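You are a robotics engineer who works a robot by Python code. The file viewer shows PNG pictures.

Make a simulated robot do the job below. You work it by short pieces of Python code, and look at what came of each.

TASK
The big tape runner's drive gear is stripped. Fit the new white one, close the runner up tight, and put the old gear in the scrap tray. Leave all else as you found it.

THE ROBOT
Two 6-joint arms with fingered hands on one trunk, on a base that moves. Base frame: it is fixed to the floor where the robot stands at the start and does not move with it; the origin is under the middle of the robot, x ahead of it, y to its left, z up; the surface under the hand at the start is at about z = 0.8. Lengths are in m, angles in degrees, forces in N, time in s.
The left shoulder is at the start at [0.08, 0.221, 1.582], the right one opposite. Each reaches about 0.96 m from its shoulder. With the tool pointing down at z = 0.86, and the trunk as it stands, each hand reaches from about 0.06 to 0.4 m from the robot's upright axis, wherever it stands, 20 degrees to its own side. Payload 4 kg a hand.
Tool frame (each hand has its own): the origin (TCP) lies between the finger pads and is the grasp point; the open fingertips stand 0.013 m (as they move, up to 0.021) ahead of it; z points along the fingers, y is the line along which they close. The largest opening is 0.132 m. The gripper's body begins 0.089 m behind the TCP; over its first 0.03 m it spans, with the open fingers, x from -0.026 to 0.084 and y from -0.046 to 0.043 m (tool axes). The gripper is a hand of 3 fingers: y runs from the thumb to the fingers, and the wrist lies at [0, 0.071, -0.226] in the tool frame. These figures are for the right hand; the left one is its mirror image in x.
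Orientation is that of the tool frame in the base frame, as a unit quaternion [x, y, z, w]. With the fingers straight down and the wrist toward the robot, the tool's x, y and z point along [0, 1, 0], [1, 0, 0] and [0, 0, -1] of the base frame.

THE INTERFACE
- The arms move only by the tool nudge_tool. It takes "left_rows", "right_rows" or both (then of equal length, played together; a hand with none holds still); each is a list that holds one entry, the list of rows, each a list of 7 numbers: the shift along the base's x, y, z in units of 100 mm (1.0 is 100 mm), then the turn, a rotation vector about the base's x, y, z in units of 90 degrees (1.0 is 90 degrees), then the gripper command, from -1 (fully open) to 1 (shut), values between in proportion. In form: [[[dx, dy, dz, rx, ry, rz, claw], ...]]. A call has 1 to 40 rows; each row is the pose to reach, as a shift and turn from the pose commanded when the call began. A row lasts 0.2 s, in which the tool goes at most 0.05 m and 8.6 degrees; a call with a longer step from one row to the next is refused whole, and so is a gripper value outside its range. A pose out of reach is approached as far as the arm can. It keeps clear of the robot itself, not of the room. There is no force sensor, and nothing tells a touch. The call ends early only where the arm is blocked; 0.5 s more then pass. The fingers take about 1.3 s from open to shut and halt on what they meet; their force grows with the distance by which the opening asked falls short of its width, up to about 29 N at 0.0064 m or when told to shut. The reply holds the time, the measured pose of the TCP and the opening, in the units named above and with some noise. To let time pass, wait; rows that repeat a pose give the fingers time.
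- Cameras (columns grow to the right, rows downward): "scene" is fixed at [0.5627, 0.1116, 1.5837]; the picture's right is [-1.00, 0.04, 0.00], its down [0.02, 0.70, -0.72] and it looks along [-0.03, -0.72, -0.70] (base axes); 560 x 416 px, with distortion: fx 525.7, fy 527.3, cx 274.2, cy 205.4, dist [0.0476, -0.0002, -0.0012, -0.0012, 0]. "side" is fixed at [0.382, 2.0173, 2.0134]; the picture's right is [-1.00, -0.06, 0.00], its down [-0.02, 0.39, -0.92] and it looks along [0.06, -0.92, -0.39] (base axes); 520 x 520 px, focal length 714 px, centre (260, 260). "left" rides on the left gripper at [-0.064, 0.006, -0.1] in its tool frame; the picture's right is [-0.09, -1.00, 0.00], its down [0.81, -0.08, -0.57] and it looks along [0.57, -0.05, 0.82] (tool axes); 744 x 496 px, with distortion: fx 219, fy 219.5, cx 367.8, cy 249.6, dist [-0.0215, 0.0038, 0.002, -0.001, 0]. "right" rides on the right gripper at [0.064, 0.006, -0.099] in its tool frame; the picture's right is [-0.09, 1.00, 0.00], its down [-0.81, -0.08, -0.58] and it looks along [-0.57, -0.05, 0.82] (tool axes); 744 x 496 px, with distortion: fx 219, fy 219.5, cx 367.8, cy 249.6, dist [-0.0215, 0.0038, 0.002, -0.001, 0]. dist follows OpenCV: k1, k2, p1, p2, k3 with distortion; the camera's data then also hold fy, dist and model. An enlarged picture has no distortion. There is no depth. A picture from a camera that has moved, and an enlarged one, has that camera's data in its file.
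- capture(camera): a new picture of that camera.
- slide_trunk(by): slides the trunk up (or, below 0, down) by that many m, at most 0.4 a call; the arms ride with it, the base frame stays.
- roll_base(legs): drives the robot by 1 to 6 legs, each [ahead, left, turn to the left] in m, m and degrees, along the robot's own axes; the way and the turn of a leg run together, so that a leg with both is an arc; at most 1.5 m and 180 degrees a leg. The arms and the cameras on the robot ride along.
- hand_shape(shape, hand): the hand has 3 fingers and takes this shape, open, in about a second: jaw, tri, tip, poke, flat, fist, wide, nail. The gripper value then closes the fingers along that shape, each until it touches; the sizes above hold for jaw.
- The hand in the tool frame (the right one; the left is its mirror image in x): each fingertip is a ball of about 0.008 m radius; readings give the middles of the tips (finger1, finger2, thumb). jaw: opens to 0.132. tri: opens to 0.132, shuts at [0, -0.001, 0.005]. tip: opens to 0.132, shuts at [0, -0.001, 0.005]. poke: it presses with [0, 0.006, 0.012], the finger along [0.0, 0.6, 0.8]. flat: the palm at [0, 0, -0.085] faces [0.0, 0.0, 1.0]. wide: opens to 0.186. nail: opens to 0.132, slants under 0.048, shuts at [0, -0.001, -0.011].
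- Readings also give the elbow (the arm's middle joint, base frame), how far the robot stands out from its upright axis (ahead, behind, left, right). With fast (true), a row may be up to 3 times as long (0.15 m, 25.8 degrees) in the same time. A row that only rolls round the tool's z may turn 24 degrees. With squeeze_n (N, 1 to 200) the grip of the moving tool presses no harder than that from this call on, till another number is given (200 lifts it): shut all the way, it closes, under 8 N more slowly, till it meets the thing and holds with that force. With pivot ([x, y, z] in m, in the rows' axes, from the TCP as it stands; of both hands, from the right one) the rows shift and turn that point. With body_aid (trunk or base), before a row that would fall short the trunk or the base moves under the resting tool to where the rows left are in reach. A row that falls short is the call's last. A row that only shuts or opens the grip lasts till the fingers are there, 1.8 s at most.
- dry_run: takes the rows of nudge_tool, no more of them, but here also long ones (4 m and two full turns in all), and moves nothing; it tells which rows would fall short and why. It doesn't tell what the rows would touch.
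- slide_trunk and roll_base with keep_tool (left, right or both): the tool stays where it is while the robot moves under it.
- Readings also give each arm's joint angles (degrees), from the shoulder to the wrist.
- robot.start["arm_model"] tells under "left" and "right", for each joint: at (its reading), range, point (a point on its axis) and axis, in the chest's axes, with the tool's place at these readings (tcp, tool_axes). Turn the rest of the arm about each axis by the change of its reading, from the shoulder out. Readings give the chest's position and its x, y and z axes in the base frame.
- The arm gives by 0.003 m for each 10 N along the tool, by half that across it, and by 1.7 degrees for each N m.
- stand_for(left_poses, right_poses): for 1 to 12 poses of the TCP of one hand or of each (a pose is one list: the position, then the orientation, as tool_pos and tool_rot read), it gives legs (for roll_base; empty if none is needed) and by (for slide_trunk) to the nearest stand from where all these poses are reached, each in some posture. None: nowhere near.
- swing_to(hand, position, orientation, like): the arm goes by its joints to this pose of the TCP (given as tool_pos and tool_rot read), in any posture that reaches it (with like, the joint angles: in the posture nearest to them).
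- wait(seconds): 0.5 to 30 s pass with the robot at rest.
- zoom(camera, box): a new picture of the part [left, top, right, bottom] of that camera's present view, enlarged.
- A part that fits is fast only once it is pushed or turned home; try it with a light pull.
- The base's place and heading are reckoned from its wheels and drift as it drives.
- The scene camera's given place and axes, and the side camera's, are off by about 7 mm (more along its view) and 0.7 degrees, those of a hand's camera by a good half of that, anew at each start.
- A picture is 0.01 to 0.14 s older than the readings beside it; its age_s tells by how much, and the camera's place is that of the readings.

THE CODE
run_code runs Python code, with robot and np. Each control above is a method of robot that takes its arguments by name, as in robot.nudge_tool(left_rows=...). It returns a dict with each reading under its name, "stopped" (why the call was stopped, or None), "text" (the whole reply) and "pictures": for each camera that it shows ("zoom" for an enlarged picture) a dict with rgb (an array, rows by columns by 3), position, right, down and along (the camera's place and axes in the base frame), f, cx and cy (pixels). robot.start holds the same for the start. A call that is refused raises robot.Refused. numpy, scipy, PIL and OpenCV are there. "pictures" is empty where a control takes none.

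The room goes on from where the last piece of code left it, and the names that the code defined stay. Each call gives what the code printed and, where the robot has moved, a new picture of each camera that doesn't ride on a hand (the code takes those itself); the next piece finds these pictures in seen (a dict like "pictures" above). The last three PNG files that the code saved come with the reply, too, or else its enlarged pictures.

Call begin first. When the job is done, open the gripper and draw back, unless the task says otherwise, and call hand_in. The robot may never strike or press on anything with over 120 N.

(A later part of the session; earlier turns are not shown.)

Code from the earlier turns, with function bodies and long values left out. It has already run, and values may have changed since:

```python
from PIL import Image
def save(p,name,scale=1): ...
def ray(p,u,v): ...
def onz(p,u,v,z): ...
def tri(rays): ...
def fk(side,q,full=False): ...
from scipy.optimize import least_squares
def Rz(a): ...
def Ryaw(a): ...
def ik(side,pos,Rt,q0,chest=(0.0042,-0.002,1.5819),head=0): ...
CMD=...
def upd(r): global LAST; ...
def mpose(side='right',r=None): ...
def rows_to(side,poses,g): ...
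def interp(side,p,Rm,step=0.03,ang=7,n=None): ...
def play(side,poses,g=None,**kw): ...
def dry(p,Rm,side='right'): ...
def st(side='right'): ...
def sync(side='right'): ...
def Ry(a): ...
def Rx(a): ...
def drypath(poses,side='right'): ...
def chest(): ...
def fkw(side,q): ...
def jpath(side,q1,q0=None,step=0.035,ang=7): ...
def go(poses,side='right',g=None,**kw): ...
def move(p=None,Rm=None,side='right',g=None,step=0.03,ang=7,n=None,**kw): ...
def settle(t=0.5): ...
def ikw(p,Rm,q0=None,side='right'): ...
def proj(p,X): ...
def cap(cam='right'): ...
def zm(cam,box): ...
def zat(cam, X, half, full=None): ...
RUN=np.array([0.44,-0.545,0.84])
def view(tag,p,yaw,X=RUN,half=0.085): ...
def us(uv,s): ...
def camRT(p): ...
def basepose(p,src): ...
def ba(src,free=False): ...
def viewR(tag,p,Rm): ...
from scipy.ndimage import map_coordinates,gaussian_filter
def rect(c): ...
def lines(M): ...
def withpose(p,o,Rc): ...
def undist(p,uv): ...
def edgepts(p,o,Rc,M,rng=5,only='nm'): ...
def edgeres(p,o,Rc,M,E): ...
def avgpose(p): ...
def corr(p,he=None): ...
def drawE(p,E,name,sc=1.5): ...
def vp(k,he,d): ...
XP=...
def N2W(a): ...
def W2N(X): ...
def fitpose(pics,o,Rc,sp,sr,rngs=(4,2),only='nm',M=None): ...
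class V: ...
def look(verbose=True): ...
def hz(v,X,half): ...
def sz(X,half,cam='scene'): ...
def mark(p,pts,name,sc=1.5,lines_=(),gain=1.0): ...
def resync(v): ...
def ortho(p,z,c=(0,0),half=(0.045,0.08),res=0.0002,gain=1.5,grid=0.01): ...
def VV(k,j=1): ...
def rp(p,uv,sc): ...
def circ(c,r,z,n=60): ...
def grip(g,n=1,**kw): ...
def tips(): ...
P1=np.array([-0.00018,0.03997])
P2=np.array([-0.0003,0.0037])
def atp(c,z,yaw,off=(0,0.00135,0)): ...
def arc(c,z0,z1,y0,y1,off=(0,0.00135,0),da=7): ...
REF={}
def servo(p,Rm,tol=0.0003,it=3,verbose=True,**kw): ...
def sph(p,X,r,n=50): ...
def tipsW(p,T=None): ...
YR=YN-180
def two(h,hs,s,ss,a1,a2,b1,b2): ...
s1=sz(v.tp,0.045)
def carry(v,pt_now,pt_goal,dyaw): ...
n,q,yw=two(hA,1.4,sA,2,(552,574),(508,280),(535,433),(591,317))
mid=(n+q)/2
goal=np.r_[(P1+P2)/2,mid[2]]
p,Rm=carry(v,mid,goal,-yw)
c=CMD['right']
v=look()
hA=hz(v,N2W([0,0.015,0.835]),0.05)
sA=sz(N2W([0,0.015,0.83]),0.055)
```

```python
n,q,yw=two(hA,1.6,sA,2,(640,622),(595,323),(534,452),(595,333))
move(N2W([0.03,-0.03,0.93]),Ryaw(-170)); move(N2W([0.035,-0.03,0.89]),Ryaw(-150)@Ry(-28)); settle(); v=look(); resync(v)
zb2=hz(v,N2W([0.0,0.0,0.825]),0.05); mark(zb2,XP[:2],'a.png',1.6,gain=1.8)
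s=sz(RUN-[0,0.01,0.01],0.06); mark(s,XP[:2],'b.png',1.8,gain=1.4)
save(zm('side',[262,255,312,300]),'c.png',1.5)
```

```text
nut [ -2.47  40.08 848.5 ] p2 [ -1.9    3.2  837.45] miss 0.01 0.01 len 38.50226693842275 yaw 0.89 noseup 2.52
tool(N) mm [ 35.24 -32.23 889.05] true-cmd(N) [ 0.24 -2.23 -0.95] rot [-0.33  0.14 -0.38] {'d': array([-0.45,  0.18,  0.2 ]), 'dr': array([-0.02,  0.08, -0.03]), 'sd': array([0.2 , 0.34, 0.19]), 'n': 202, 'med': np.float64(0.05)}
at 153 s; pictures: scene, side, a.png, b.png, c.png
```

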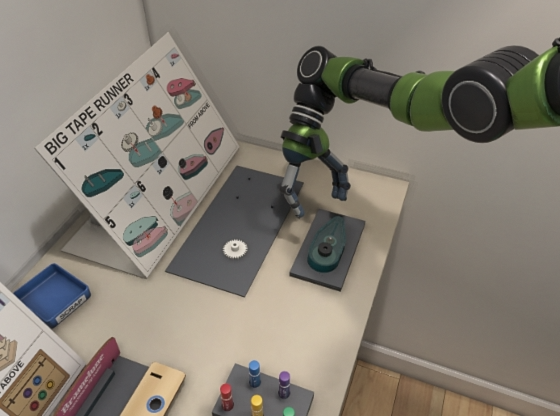

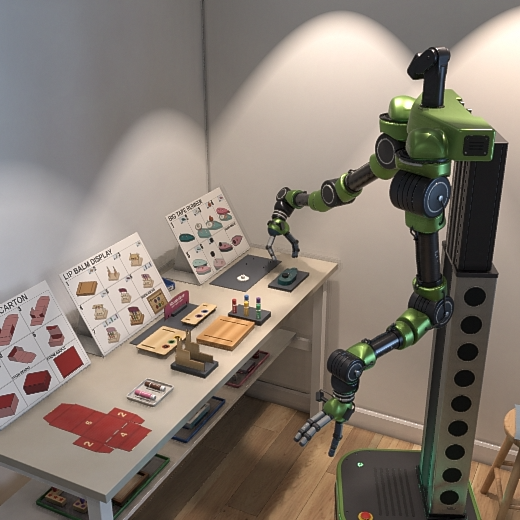

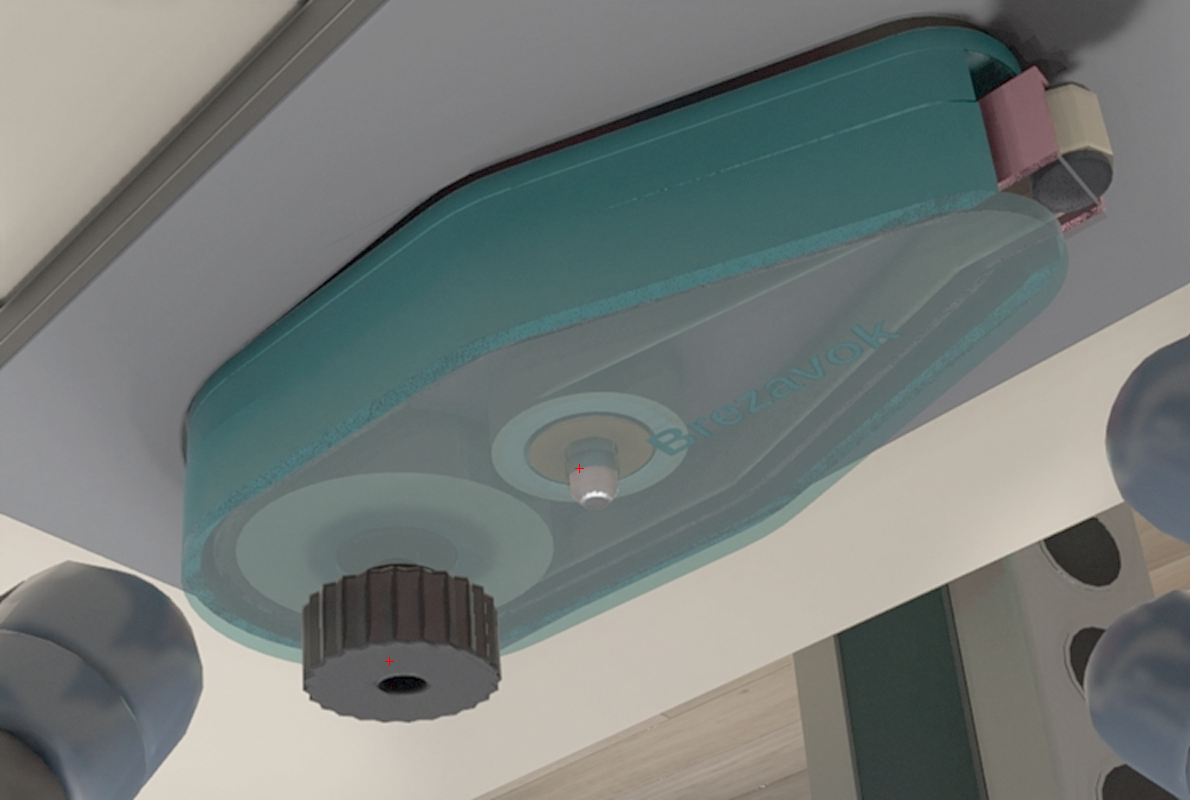

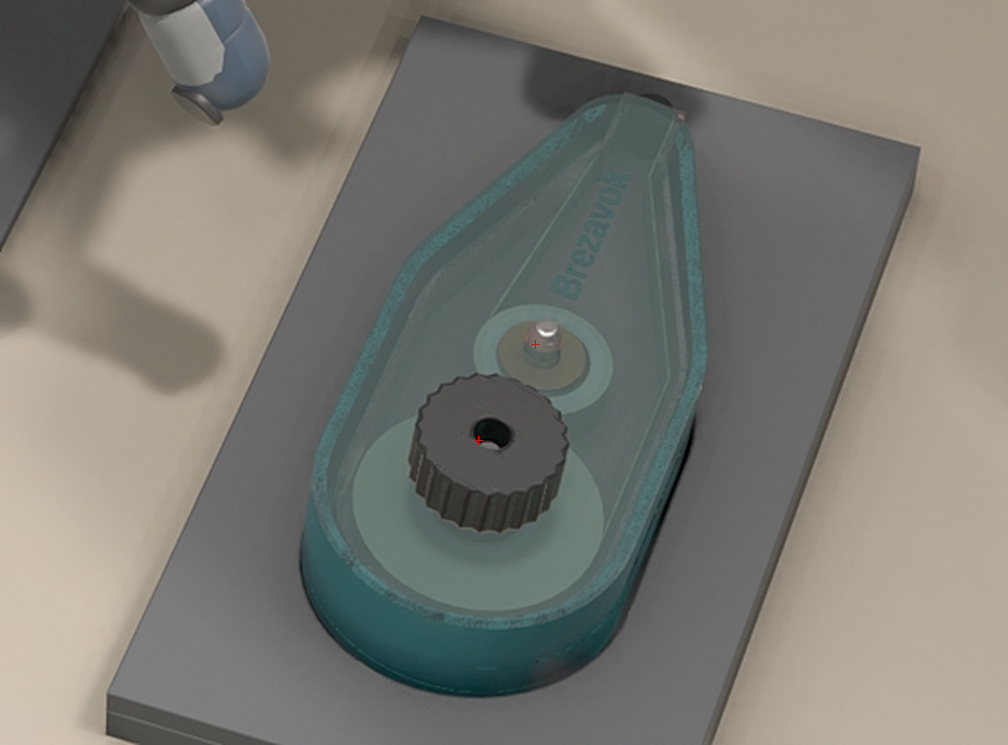

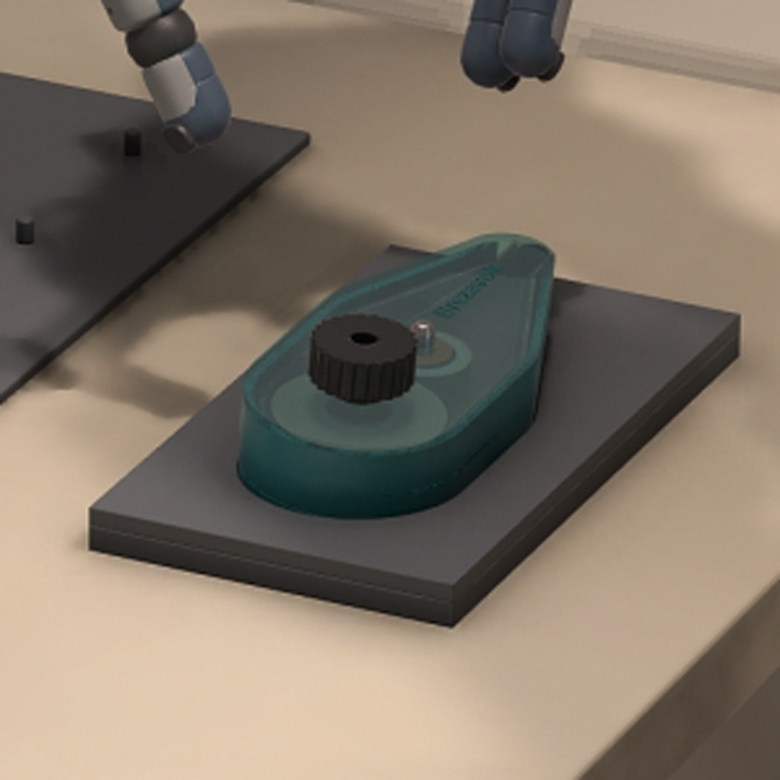

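```python
def thumb_at(c,z,yaw=None): return atp(c,z,YR if yaw is None else yaw,(0.0003,-0.0458,0))
move(N2W([0.0,-0.03,0.89]),Ryaw(-175)); 
c0=np.array([0.0303,-0.0292]); dr=np.array([-0.6,0.8])
servo(*thumb_at(c0-dr*0.006,0.86),it=1); v=servo(*thumb_at(c0-dr*0.006,0.829),it=1,step=0.008); resync(v)
go([thumb_at(c0+dr*t,0.829) for t in np.arange(-0.005,0.0036,0.001)]); settle(); v=look()
s0=sz(RUN-[0,0.01,0.01],0.06)
move(*thumb_at(c0-dr*0.006,0.829),step=0.002); move(*thumb_at(c0-dr*0.006,0.875)); settle(); v=look()
hA=hz(v,N2W([0,0.015,0.835]),0.05); sA=sz(N2W([0,0.015,0.83]),0.055)
mark(s0,XP[:2],'a.png',1.6,gain=1.4); mark(hA,XP[:2],'b.png',1.6,gain=1.7); mark(sA,XP[:2],'c.png',2,gain=1.5)
```

```text
servo err mm [ 0.12 -0.51  0.1 ] rot [ 0.1  -0.25 -0.17] it 0 308 [0.08 0.15 0.14]
servo err mm [ 0.2  -0.29 -0.64] rot [ 0.09 -0.21 -0.12] it 0 278 [0.07 0.12 0.12]
tool(N) mm [-18.2  -26.28 829.27] true-cmd(N) [-0.9   0.22  0.27] rot [-0.09  0.32  0.36] {'d': array([-0.22,  1.37, -0.15]), 'dr': array([-0.02,  0.05,  0.  ]), 'sd': array([0.07, 0.11, 0.12]), 'n': 276, 'med': np.float64(0.09)}
tool(N) mm [-13.61 -33.74 875.71] true-cmd(N) [-1.71 -0.04  0.71] rot [-0.07  0.31  0.34] {'d': array([ 0.12,  0.48, -0.69]), 'dr': array([-0.05, -0.01, -0.01]), 'sd': array([0.11, 0.26, 0.15]), 'n': 326, 'med': np.float64(0.06)}
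at 166 s; pictures: scene, side, a.png, b.png, c.png
```

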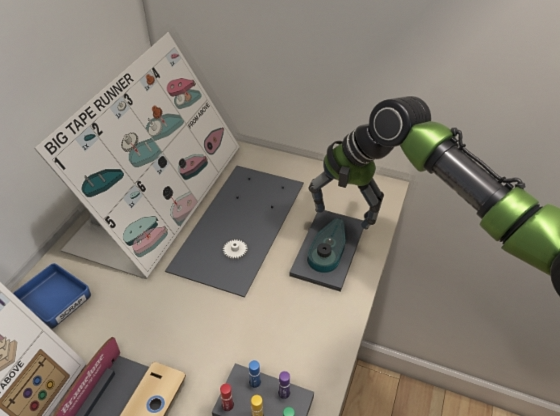

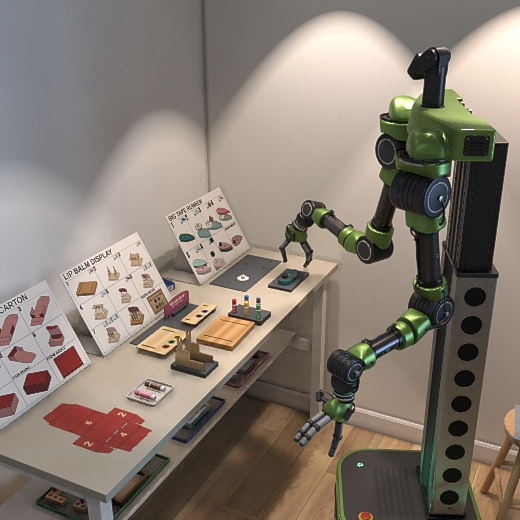

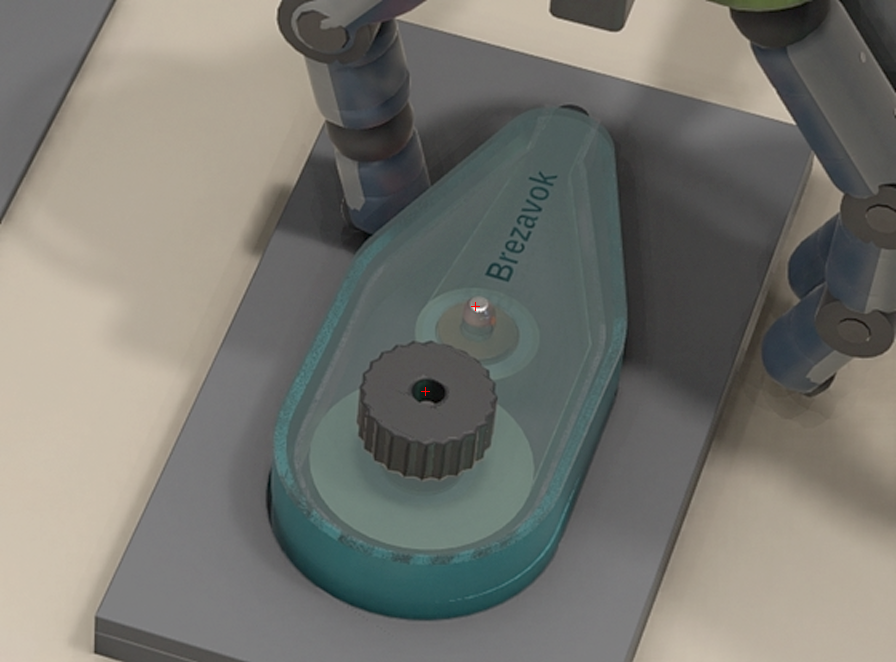

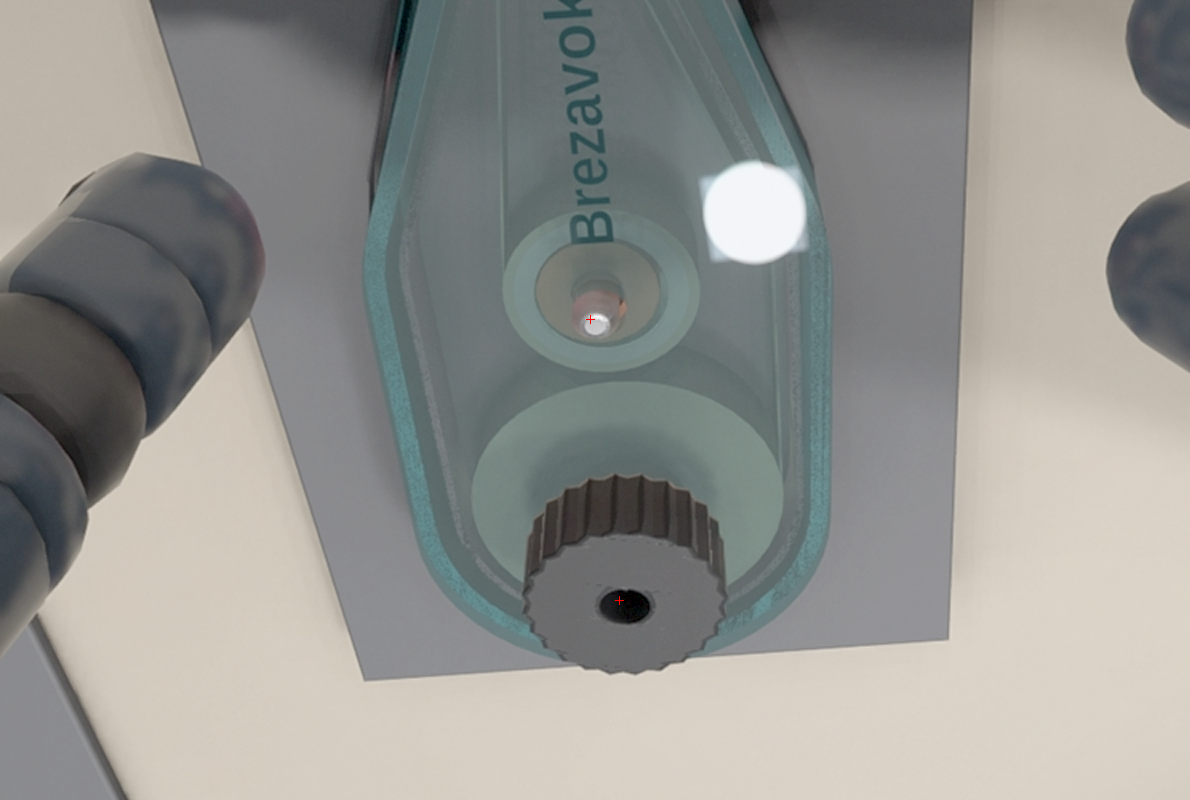

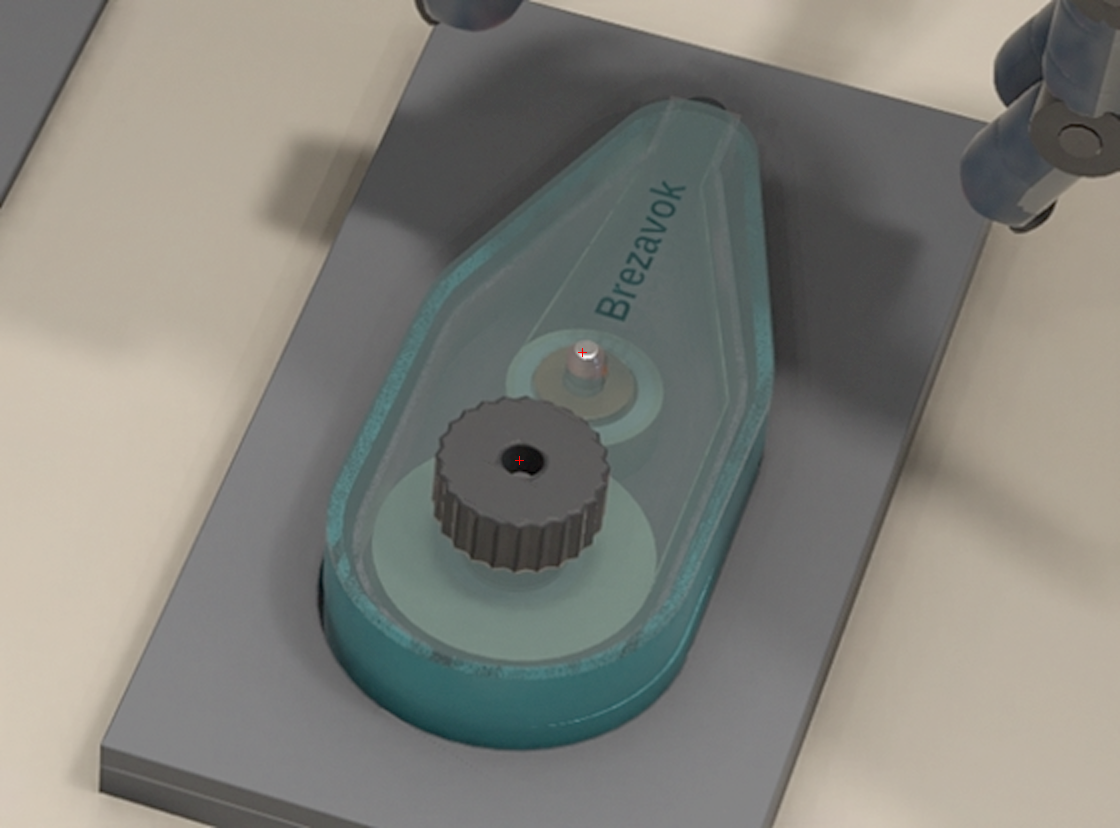

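```python
n,q,yw=two(hA,1.6,sA,2,(625,606),(596,324),(523,460),(586,350))
P1=n[:2].copy();P2=q[:2].copy()
def gw(w): return 1-2*w/132.
OFFN=(0,0.0015,0)
resync(v)
move(*atp(P1,0.875,-205,OFFN),g=gw(38)); 
servo(*atp(P1,0.862,-205,OFFN),it=1); v=servo(*atp(P1,0.8448,-205,OFFN),it=2,step=0.006); tips()
ims=[]
for w in (28,24,20.5):
    grip(gw(w),2,squeeze_n=5); settle(); tips(); v=look(); ims.append(hz(v,N2W([*P1,0.84]),0.026))
for im,nm in zip(ims,'abc'): mark(im,[N2W([*P1,0.8455])],nm+'.png',1.2,gain=1.8)
```

```text
nut [ -0.93  40.37 846.29] p2 [ -0.99   3.92 833.75] miss 0.02 0.17 len 38.53998002277374 yaw -0.1 noseup 0.2
servo err mm [-0.76 -0.08  0.75] rot [ 0.1  -0.12 -0.06] it 0 223 [0.1  0.22 0.12]
servo err mm [-0.55 -0.26  0.5 ] rot [ 0.1  -0.05  0.02] it 1 209 [0.09 0.21 0.11]
w 0.0372 [[12.4, 27.1, 5.3], [-12.2, 26.4, 4.7], [0.0, -28.3, 4.3]]
w 0.0276 [[12.2, 21.5, 5.2], [-11.0, 22.1, 4.6], [0.1, -23.8, 4.7]]
tool(N) mm [2.8000e-01 4.0250e+01 8.4567e+02] true-cmd(N) [-0.3  -0.07  0.87] rot [ 0.21 -0.22 -0.06] {'d': array([-0.26,  1.01, -0.1 ]), 'dr': array([0.01, 0.08, 0.13]), 'sd': array([0.09, 0.21, 0.09]), 'n': 219, 'med': np.float64(0.09)}
w 0.0242 [[11.3, 20.2, 3.9], [-11.9, 21.5, 5.1], [-0.6, -21.1, 3.9]]
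tool(N) mm [2.1000e-01 4.0260e+01 8.4557e+02] true-cmd(N) [-0.36 -0.06  0.77] rot [ 0.23 -0.18 -0.07] {'d': array([-0.42,  1.02, -0.1 ]), 'dr': array([0.01, 0.03, 0.12]), 'sd': array([0.09, 0.21, 0.1 ]), 'n': 213, 'med': np.float64(0.08)}
w 0.0213 [[11.2, 17.5, 6.0], [-11.9, 18.4, 4.8], [-1.0, -18.8, 3.6]]
tool(N) mm [6.4000e-01 4.0400e+01 8.4497e+02] true-cmd(N) [0.07 0.08 0.17] rot [ 0.17 -0.17 -0.05] {'d': array([-0.15, -0.24, -0.53]), 'dr': array([-0.02,  0.05,  0.06]), 'sd': array([0.09, 0.21, 0.09]), 'n': 219, 'med': np.float64(0.06)}
at 178 s; pictures: scene, side, a.png, b.png, c.png
```

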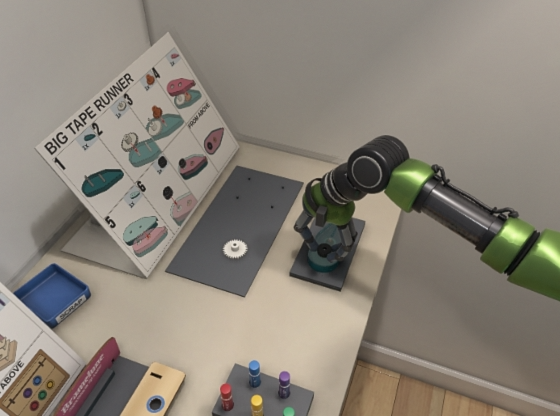

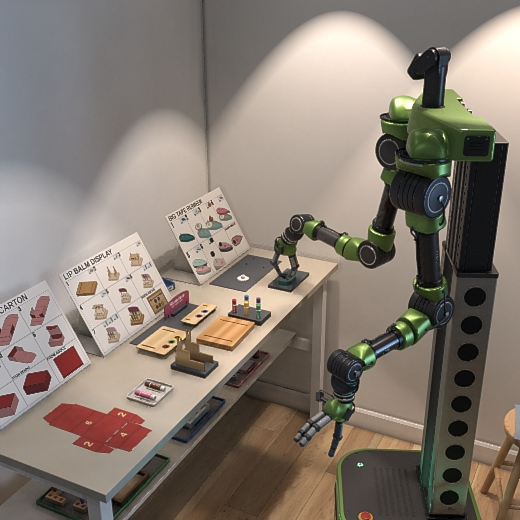

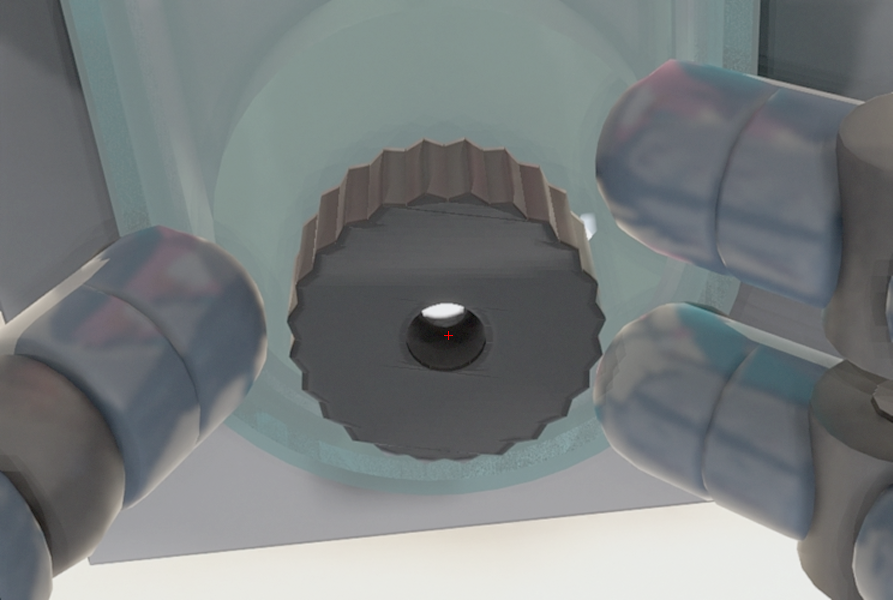

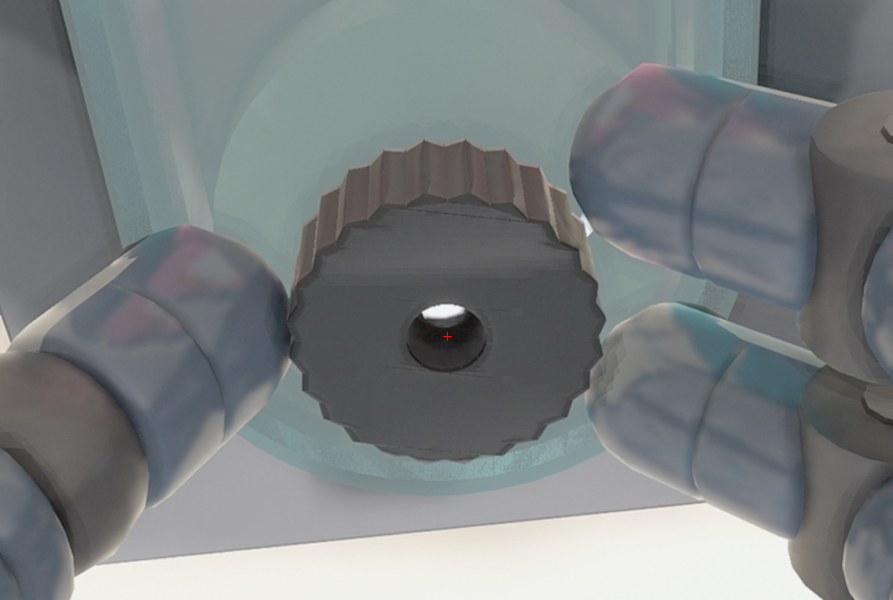

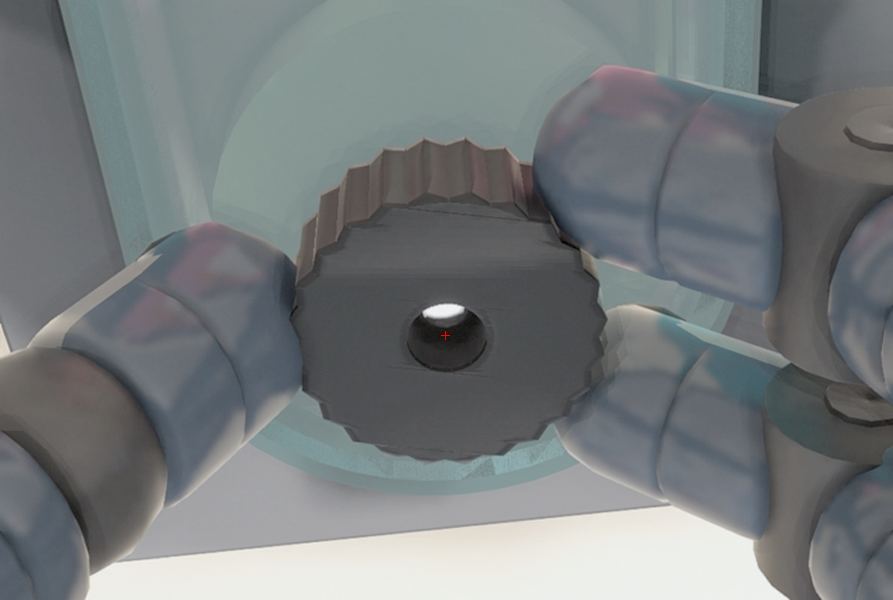

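```python
def nutview(v,z=0.8463,half=0.019,res=0.0001):
    h=hz(v,N2W([*P1,z-0.003]),0.022); return h,ortho(h,z,P1,(half,half),res,gain=2,grid=0)
grip(gw(17),2,squeeze_n=5); settle(); tips(); v=look(); h0,o0=nutview(v); s0=sz(N2W([0,0.01,0.83]),0.05)
go(arc(P1,0.8448,0.8448,-205,-198,OFFN,da=2)); settle(); tips(); v=look(); h1,o1=nutview(v); s1=sz(N2W([0,0.01,0.83]),0.05)
save(np.hstack([h0['rgb'],h1['rgb']]),'a.png'); save(np.hstack([o0,o1]),'b.png',1.6); save(np.hstack([s0['rgb'],s1['rgb']]),'c.png',1.3)
```

```text
w 0.0213 [[12.2, 17.5, 5.5], [-11.9, 18.4, 4.8], [-1.0, -18.8, 3.6]]
tool(N) mm [5.6000e-01 4.0400e+01 8.4498e+02] true-cmd(N) [-0.01  0.08  0.18] rot [ 0.17 -0.18 -0.05] {'d': array([-0.14, -0.21, -0.53]), 'dr': array([-0.02,  0.05,  0.06]), 'sd': array([0.09, 0.21, 0.09]), 'n': 215, 'med': np.float64(0.06)}
w 0.0209 [[12.2, 17.5, 5.5], [-11.9, 18.4, 4.8], [-1.0, -18.8, 3.6]]
tool(N) mm [5.6000e-01 3.9500e+01 8.4503e+02] true-cmd(N) [-0.01 -1.    0.23] rot [ 0.11 -0.11 -0.18] {'d': array([-0.1 , -0.09,  0.81]), 'dr': array([-0.03,  0.01,  0.01]), 'sd': array([0.09, 0.22, 0.1 ]), 'n': 197, 'med': np.float64(0.08)}
at 181 s; pictures: scene, side, a.png, b.png, c.png
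```

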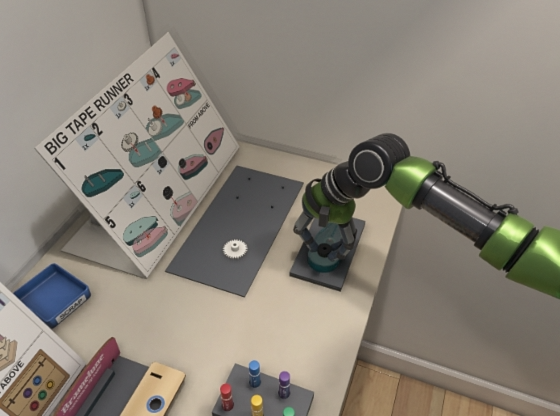

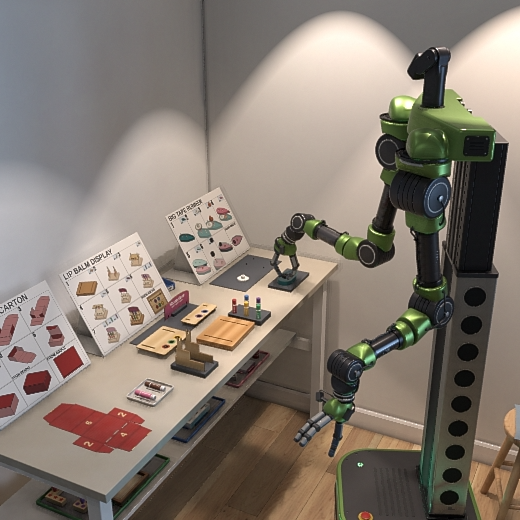

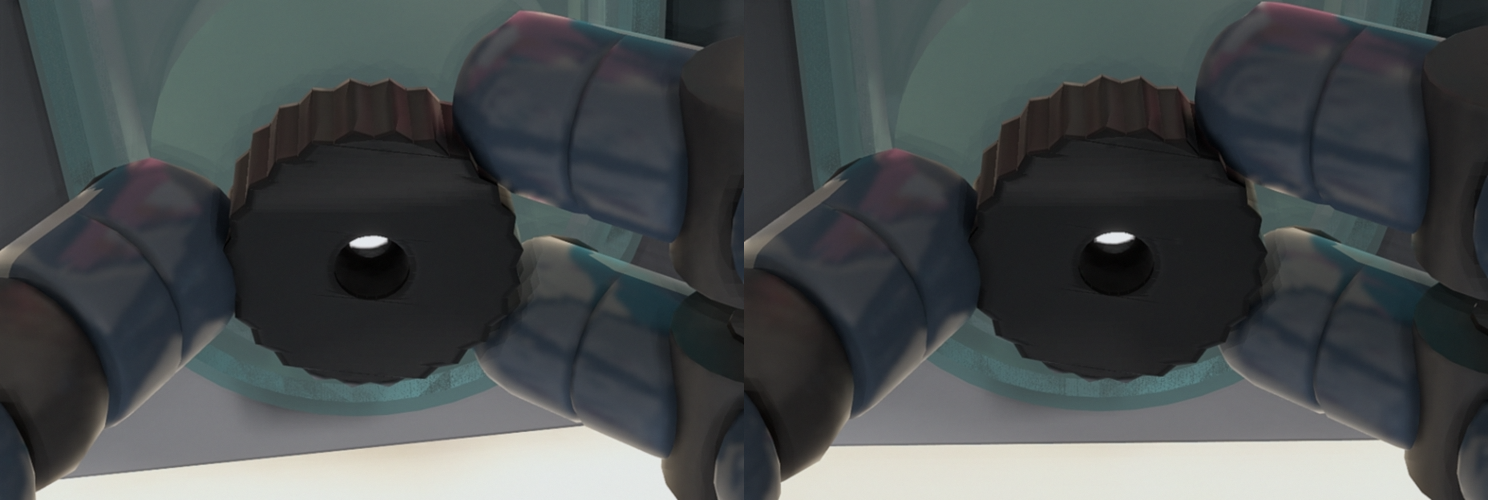

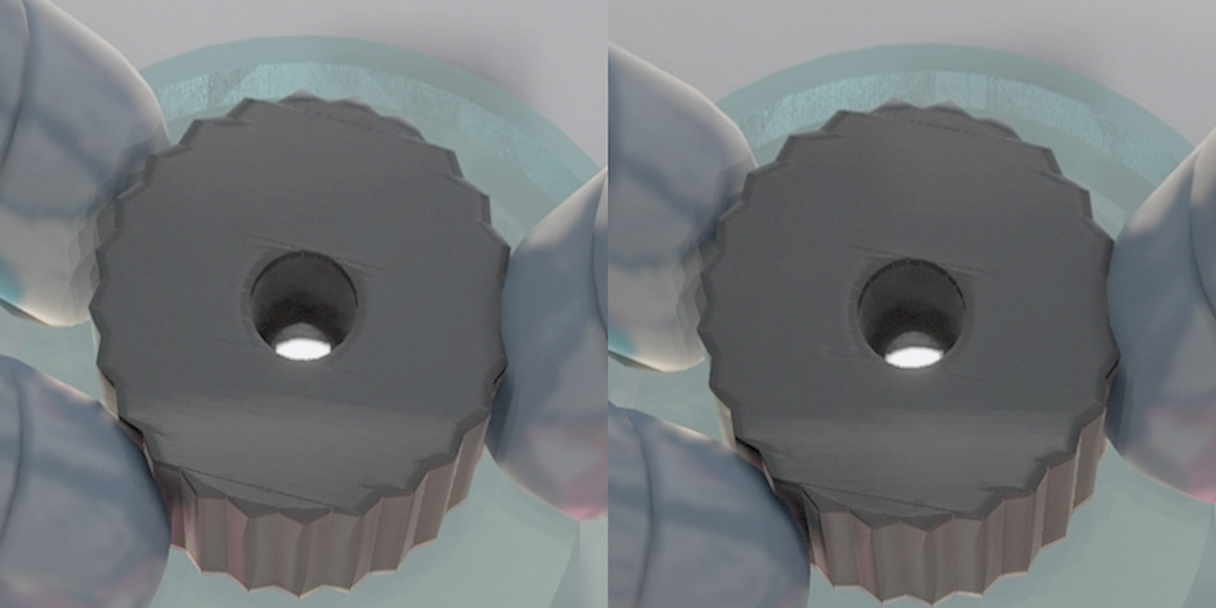

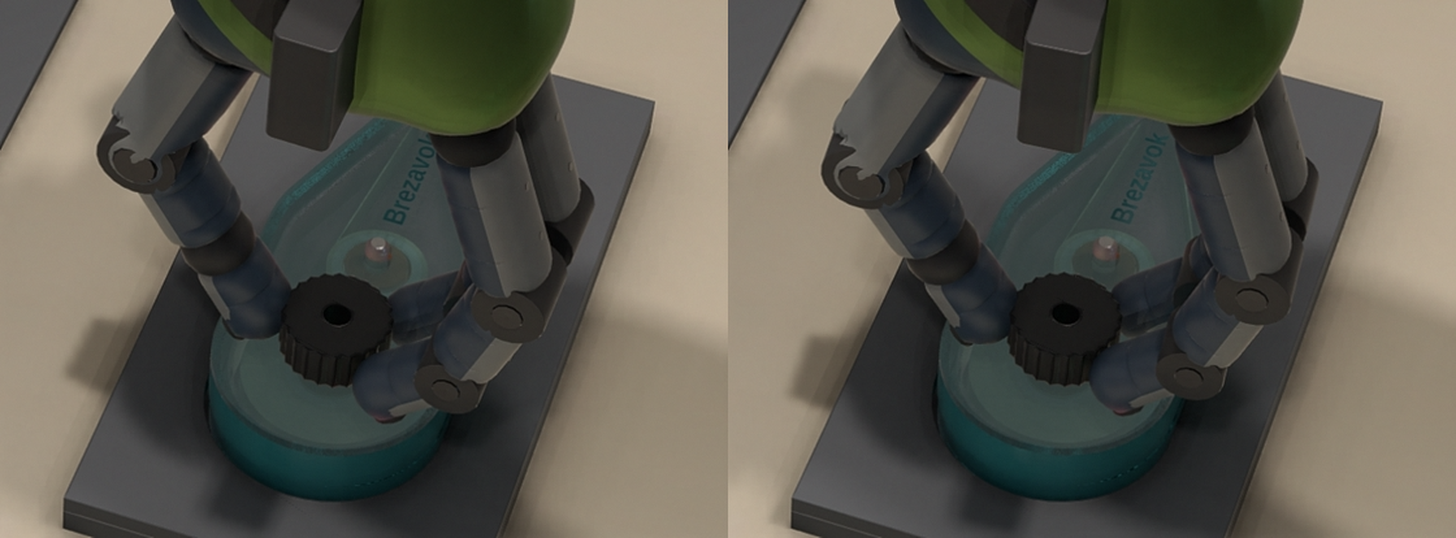

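```python
def knurl(v,h,c,ztop):
    # phase of the 24 ridges (deg, nest frame) from the nut's outline on the camera side
    cn=W2N(v.o); a0=np.arctan2(cn[1]-c[1],cn[0]-c[0]); a=a0+np.radians(np.linspace(-37.5,22.5,240,endpoint=False))
    g=h['rgb'].astype(float).sum(2); prof=0
    for dz in(0.003,0.005,0.007):
        uv=proj(h,N2W(np.c_[c[0]+0.0131*np.cos(a),c[1]+0.0131*np.sin(a),np.full(len(a),ztop-dz)])); prof=prof+map_coordinates(g,[uv[:,1],uv[:,0]],order=1)
    prof=prof-np.polyval(np.polyfit(a,prof,2),a); z=(prof*np.exp(24j*a)).mean()
    return np.degrees(np.angle(z))/24,abs(z)
def handcrop(): return zm('right',[315,205,415,285])['rgb']
ims=[handcrop()]
yy=-198
for y2 in(-183,-168,-138,-108):
    go(arc(P1,0.845,0.845,yy,y2,OFFN,da=4)); yy=y2; settle(); tips(); v=look(); ims.append(handcrop())
ims=[(255*(i/255.)**0.55).astype(np.uint8)[:,60:680] for i in ims]
save(np.vstack([np.hstack(ims[:3]),np.hstack(ims[3:]+[ims[0]*0])]),'a.png',0.85)
mark(sz(N2W([0,0.02,0.835]),0.04),[N2W([*P1,0.8463]),N2W([*P2,0.83375])],'b.png',1.6,gain=1.5)
```

```text
w 0.0185 [[11.6, 15.2, 4.6], [-12.5, 15.2, 4.5], [0.4, -15.8, 3.0]]
tool(N) mm [-2.0000e-02  4.0330e+01  8.4448e+02] true-cmd(N) [-0.5  -0.55 -0.52] rot [ 0.25  0.04 -0.1 ] {'d': array([-0.31, -0.09, -0.92]), 'dr': array([-0.  ,  0.05, -0.03]), 'sd': array([0.11, 0.22, 0.08]), 'n': 192, 'med': np.float64(0.06)}
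w 0.0185 [[12.3, 15.1, 3.1], [-12.5, 15.2, 4.5], [0.4, -15.8, 3.0]]
tool(N) mm [-3.7000e-01  4.0140e+01  8.4438e+02] true-cmd(N) [-0.67 -1.09 -0.62] rot [ 0.36 -0.3   0.04] {'d': array([ 0.05, -0.26, -0.71]), 'dr': array([-0.01,  0.02, -0.03]), 'sd': array([0.14, 0.15, 0.06]), 'n': 188, 'med': np.float64(0.07)}
w 0.0172 [[12.1, 14.5, 4.7], [-12.3, 14.8, 5.0], [-0.2, -15.7, 4.2]]
tool(N) mm [ -1.15  40.78 844.75] true-cmd(N) [-0.86 -0.95 -0.25] rot [ 0.43  0.02 -0.15] {'d': array([ 0.25,  0.35, -0.54]), 'dr': array([ 0.01, -0.01, -0.08]), 'sd': array([0.15, 0.16, 0.06]), 'n': 153, 'med': np.float64(0.07)}
w 0.0176 [[12.1, 17.1, 5.4], [-12.6, 16.2, 4.2], [-0.4, -15.5, 4.0]]
tool(N) mm [ -2.26  40.83 844.75] true-cmd(N) [-1.19 -1.03 -0.25] rot [ 0.18  0.19 -0.25] {'d': array([-0.39, -0.4 , -0.52]), 'dr': array([-0.02,  0.  ,  0.02]), 'sd': array([0.19, 0.19, 0.12]), 'n': 92, 'med': np.float64(0.05)}
at 190 s; pictures: scene, side, a.png, b.png
```

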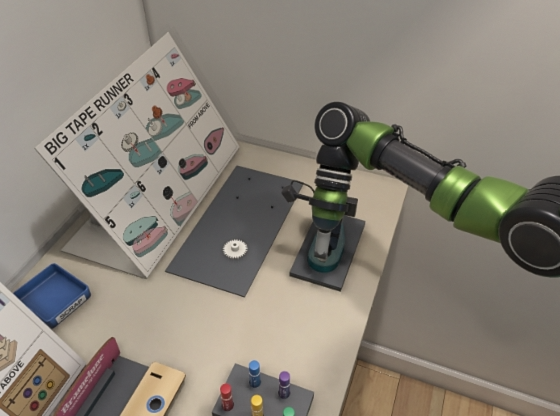

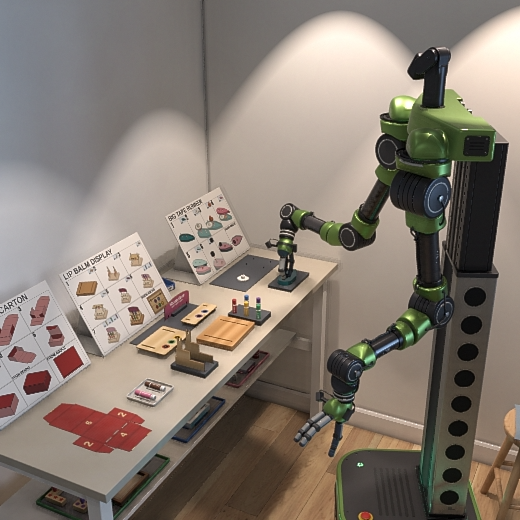

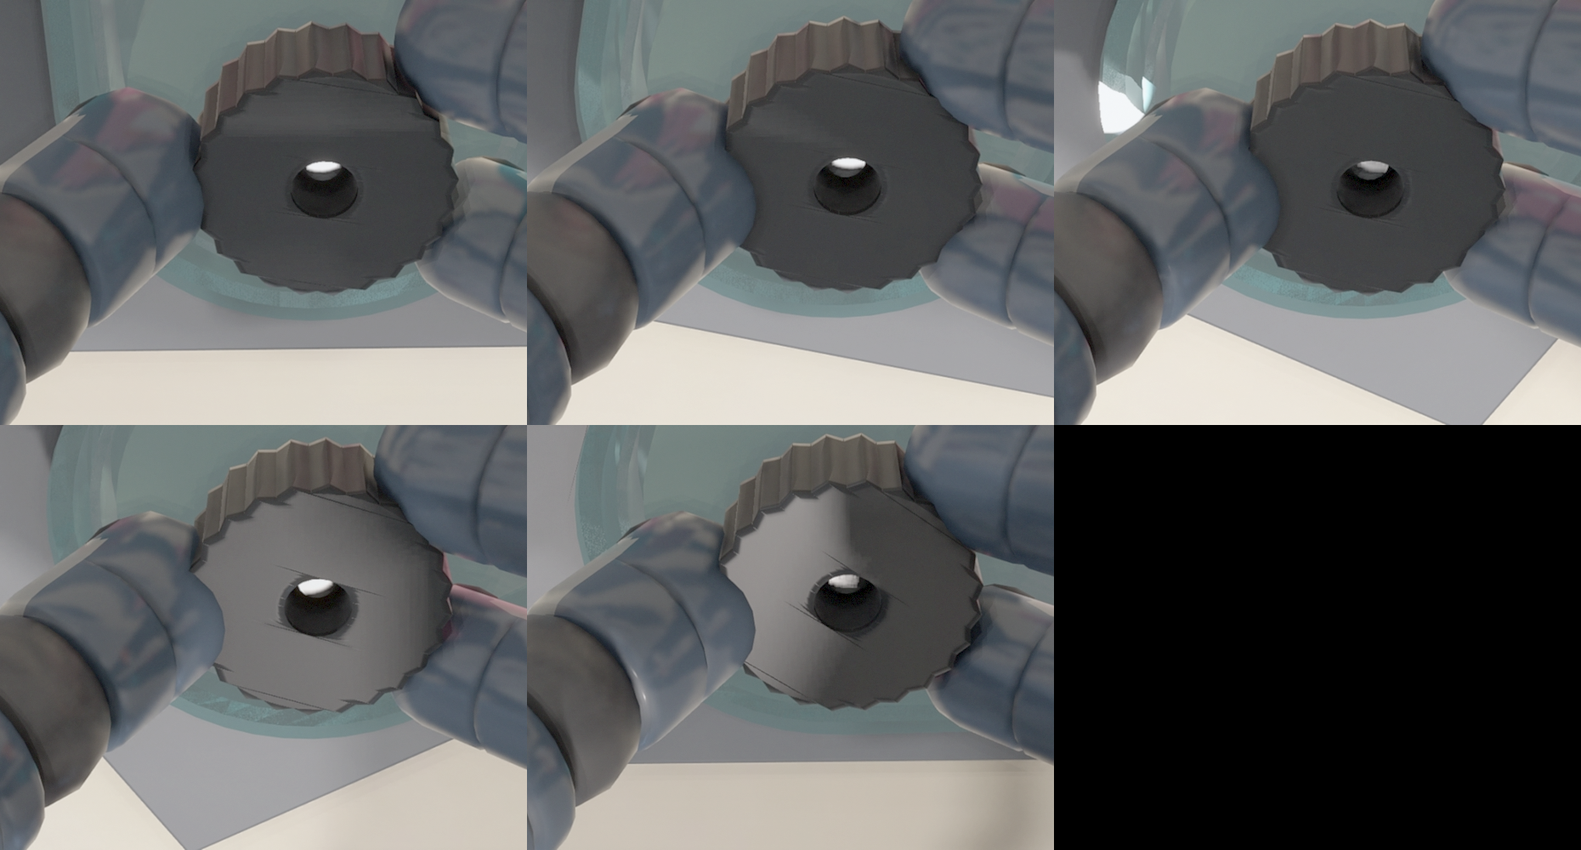

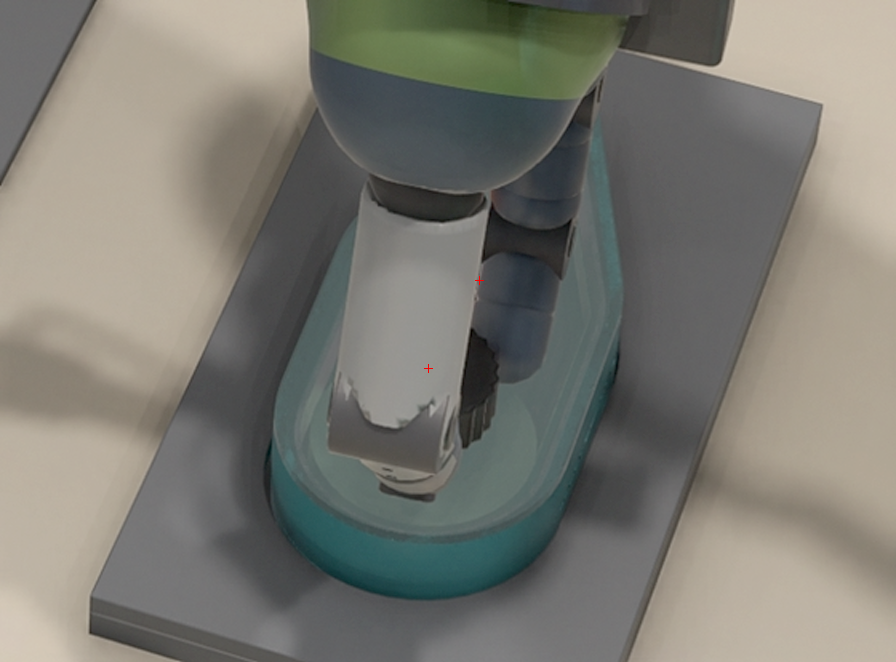

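```python
def fitcurves(pics,curvefn,x0,sig,rngs=(8,4,2),pol=None,thr=6):
    # curvefn(x)-> list of (Nx3 world pts, polarity, pic-index list or None); polarity +1: brighter toward the left normal's opposite (outside), 0: any
    x=np.array(x0,float); sig=np.array(sig,float); x0=x.copy()
    G=[gaussian_filter(p['rgb'].astype(float),(0.7,0.7,0)) for p in pics]
    for rg in rngs:
        obs=[]
        for pi,p in enumerate(pics):
            H,W=G[pi].shape[:2]
            for ci,(C,po,use) in enumerate(curvefn(x)):
                if use is not None and pi not in use: continue
                uv=proj(p,C); t=np.gradient(uv,axis=0); t/=np.linalg.norm(t,axis=1)[:,None]+1e-12; nn=np.c_[-t[:,1],t[:,0]]
                s=np.arange(-rg-1,rg+1.01,0.5); xy=uv[:,None]+s[None,:,None]*nn[:,None]
                ok=(xy[...,0].min(1)>1)&(xy[...,0].max(1)<W-2)&(xy[...,1].min(1)>1)&(xy[...,1].max(1)<H-2)
                pr=np.stack([map_coordinates(G[pi][...,k],[xy[...,1],xy[...,0]],order=1) for k in range(3)],-1)
                gr=np.gradient(pr,axis=1)*2
                g=np.linalg.norm(gr,axis=2) if po==0 else po*gr.sum(2)/1.73
                i=g[:,1:-1].argmax(1)+1; ar=np.arange(len(i)); gm=g[ar,i]; den=g[ar,i-1]-2*gm+g[ar,i+1]
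                ok&=(gm>thr*0.3)&(den<0)&(gm>=g[ar,i-1])&(gm>=g[ar,i+1])
                ds=s[i]+0.5*0.5*(g[ar,i-1]-g[ar,i+1])/np.where(den<0,den,-1)
                obs.append((pi,ci,np.where(ok)[0],(uv+ds[:,None]*nn)[ok],nn[ok]))
        def f(xx,raw=False):
            Cs=curvefn(xx); res=[]
            for pi,ci,idx,pt,nn in obs:
                if len(idx): res.append(((proj(pics[pi],Cs[ci][0][idx])-pt)*nn).sum(1))
            e=np.concatenate(res)
            if raw: return e
            sc=max(0.6,rg/4); e=e/sc
            return np.r_[0.5*np.sign(e)*np.sqrt(2*np.log1p(e*e/2)),(xx-x0)/sig]
        s_=least_squares(f,x,x_scale=sig); x=s_.x
    e=f(x,True); return x,dict(n=len(e),inl=int((np.abs(e)<1).sum()),med=np.median(np.abs(e)).round(2)),obs
def nutcurves(x):
    # x: e1,e2,ztop
    return [(circ(x,0.0034,x[2],40),0,None),(circ(x,0.0131,x[2],120),0,None)]
def nutmeas(v,z0,show=None):
    h=hz(v,N2W([*P1,z0-0.003]),0.024); s=sz(N2W([*P1,z0-0.003]),0.02)
    x,info,obs=fitcurves([h,s],nutcurves,[*P1,z0],[0.002,0.002,0.003],(10,6,4))
    print('nut',(x*1000).round(2),info)
    if show:
        mark(h,[],'t1.png',1,[c[0] for c in nutcurves(x)],gain=1.8); mark(s,[],'t2.png',500/416,[c[0] for c in nutcurves(x)],gain=1.8)
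        A=np.array(Image.open('t1.png'));B=np.array(Image.open('t2.png')); import os; os.remove('t1.png');os.remove('t2.png'); m=min(len(A),len(B)); save(np.hstack([A[:m],B[:m]]),show)
    return x,h,s
grip(gw(36),2); go(arc(P1,0.845,0.846,-108,-208,OFFN,da=8)); settle(); v=look()
x,h,s=nutmeas(v,0.8465,'a.png')
print(fitcurves([REF['h_nut'],REF['s_nut']],nutcurves,[*P1,0.8455],[0.002,0.002,0.003],(10,6,4))[:2])
save(np.hstack([REF['s_nut']['rgb'],s['rgb']]),'b.png',1.4)
```

```text
tool(N) mm [-4.000e-02  3.978e+01  8.456e+02] true-cmd(N) [-0.61 -0.46 -0.4 ] rot [ 0.45 -0.23 -0.07] {'d': array([ 0.15, -0.13,  0.22]), 'dr': array([-0.01,  0.04,  0.02]), 'sd': array([0.09, 0.21, 0.11]), 'n': 218, 'med': np.float64(0.05)}
nut [ -0.94  40.19 846.24] {'n': 309, 'inl': 192, 'med': np.float64(0.71)}
(array([-2.55215069e-04,  4.00967292e-02,  8.46016401e-01]), {'n': 315, 'inl': 185, 'med': np.float64(0.79)})
at 195 s; pictures: scene, side, a.png, b.png
```

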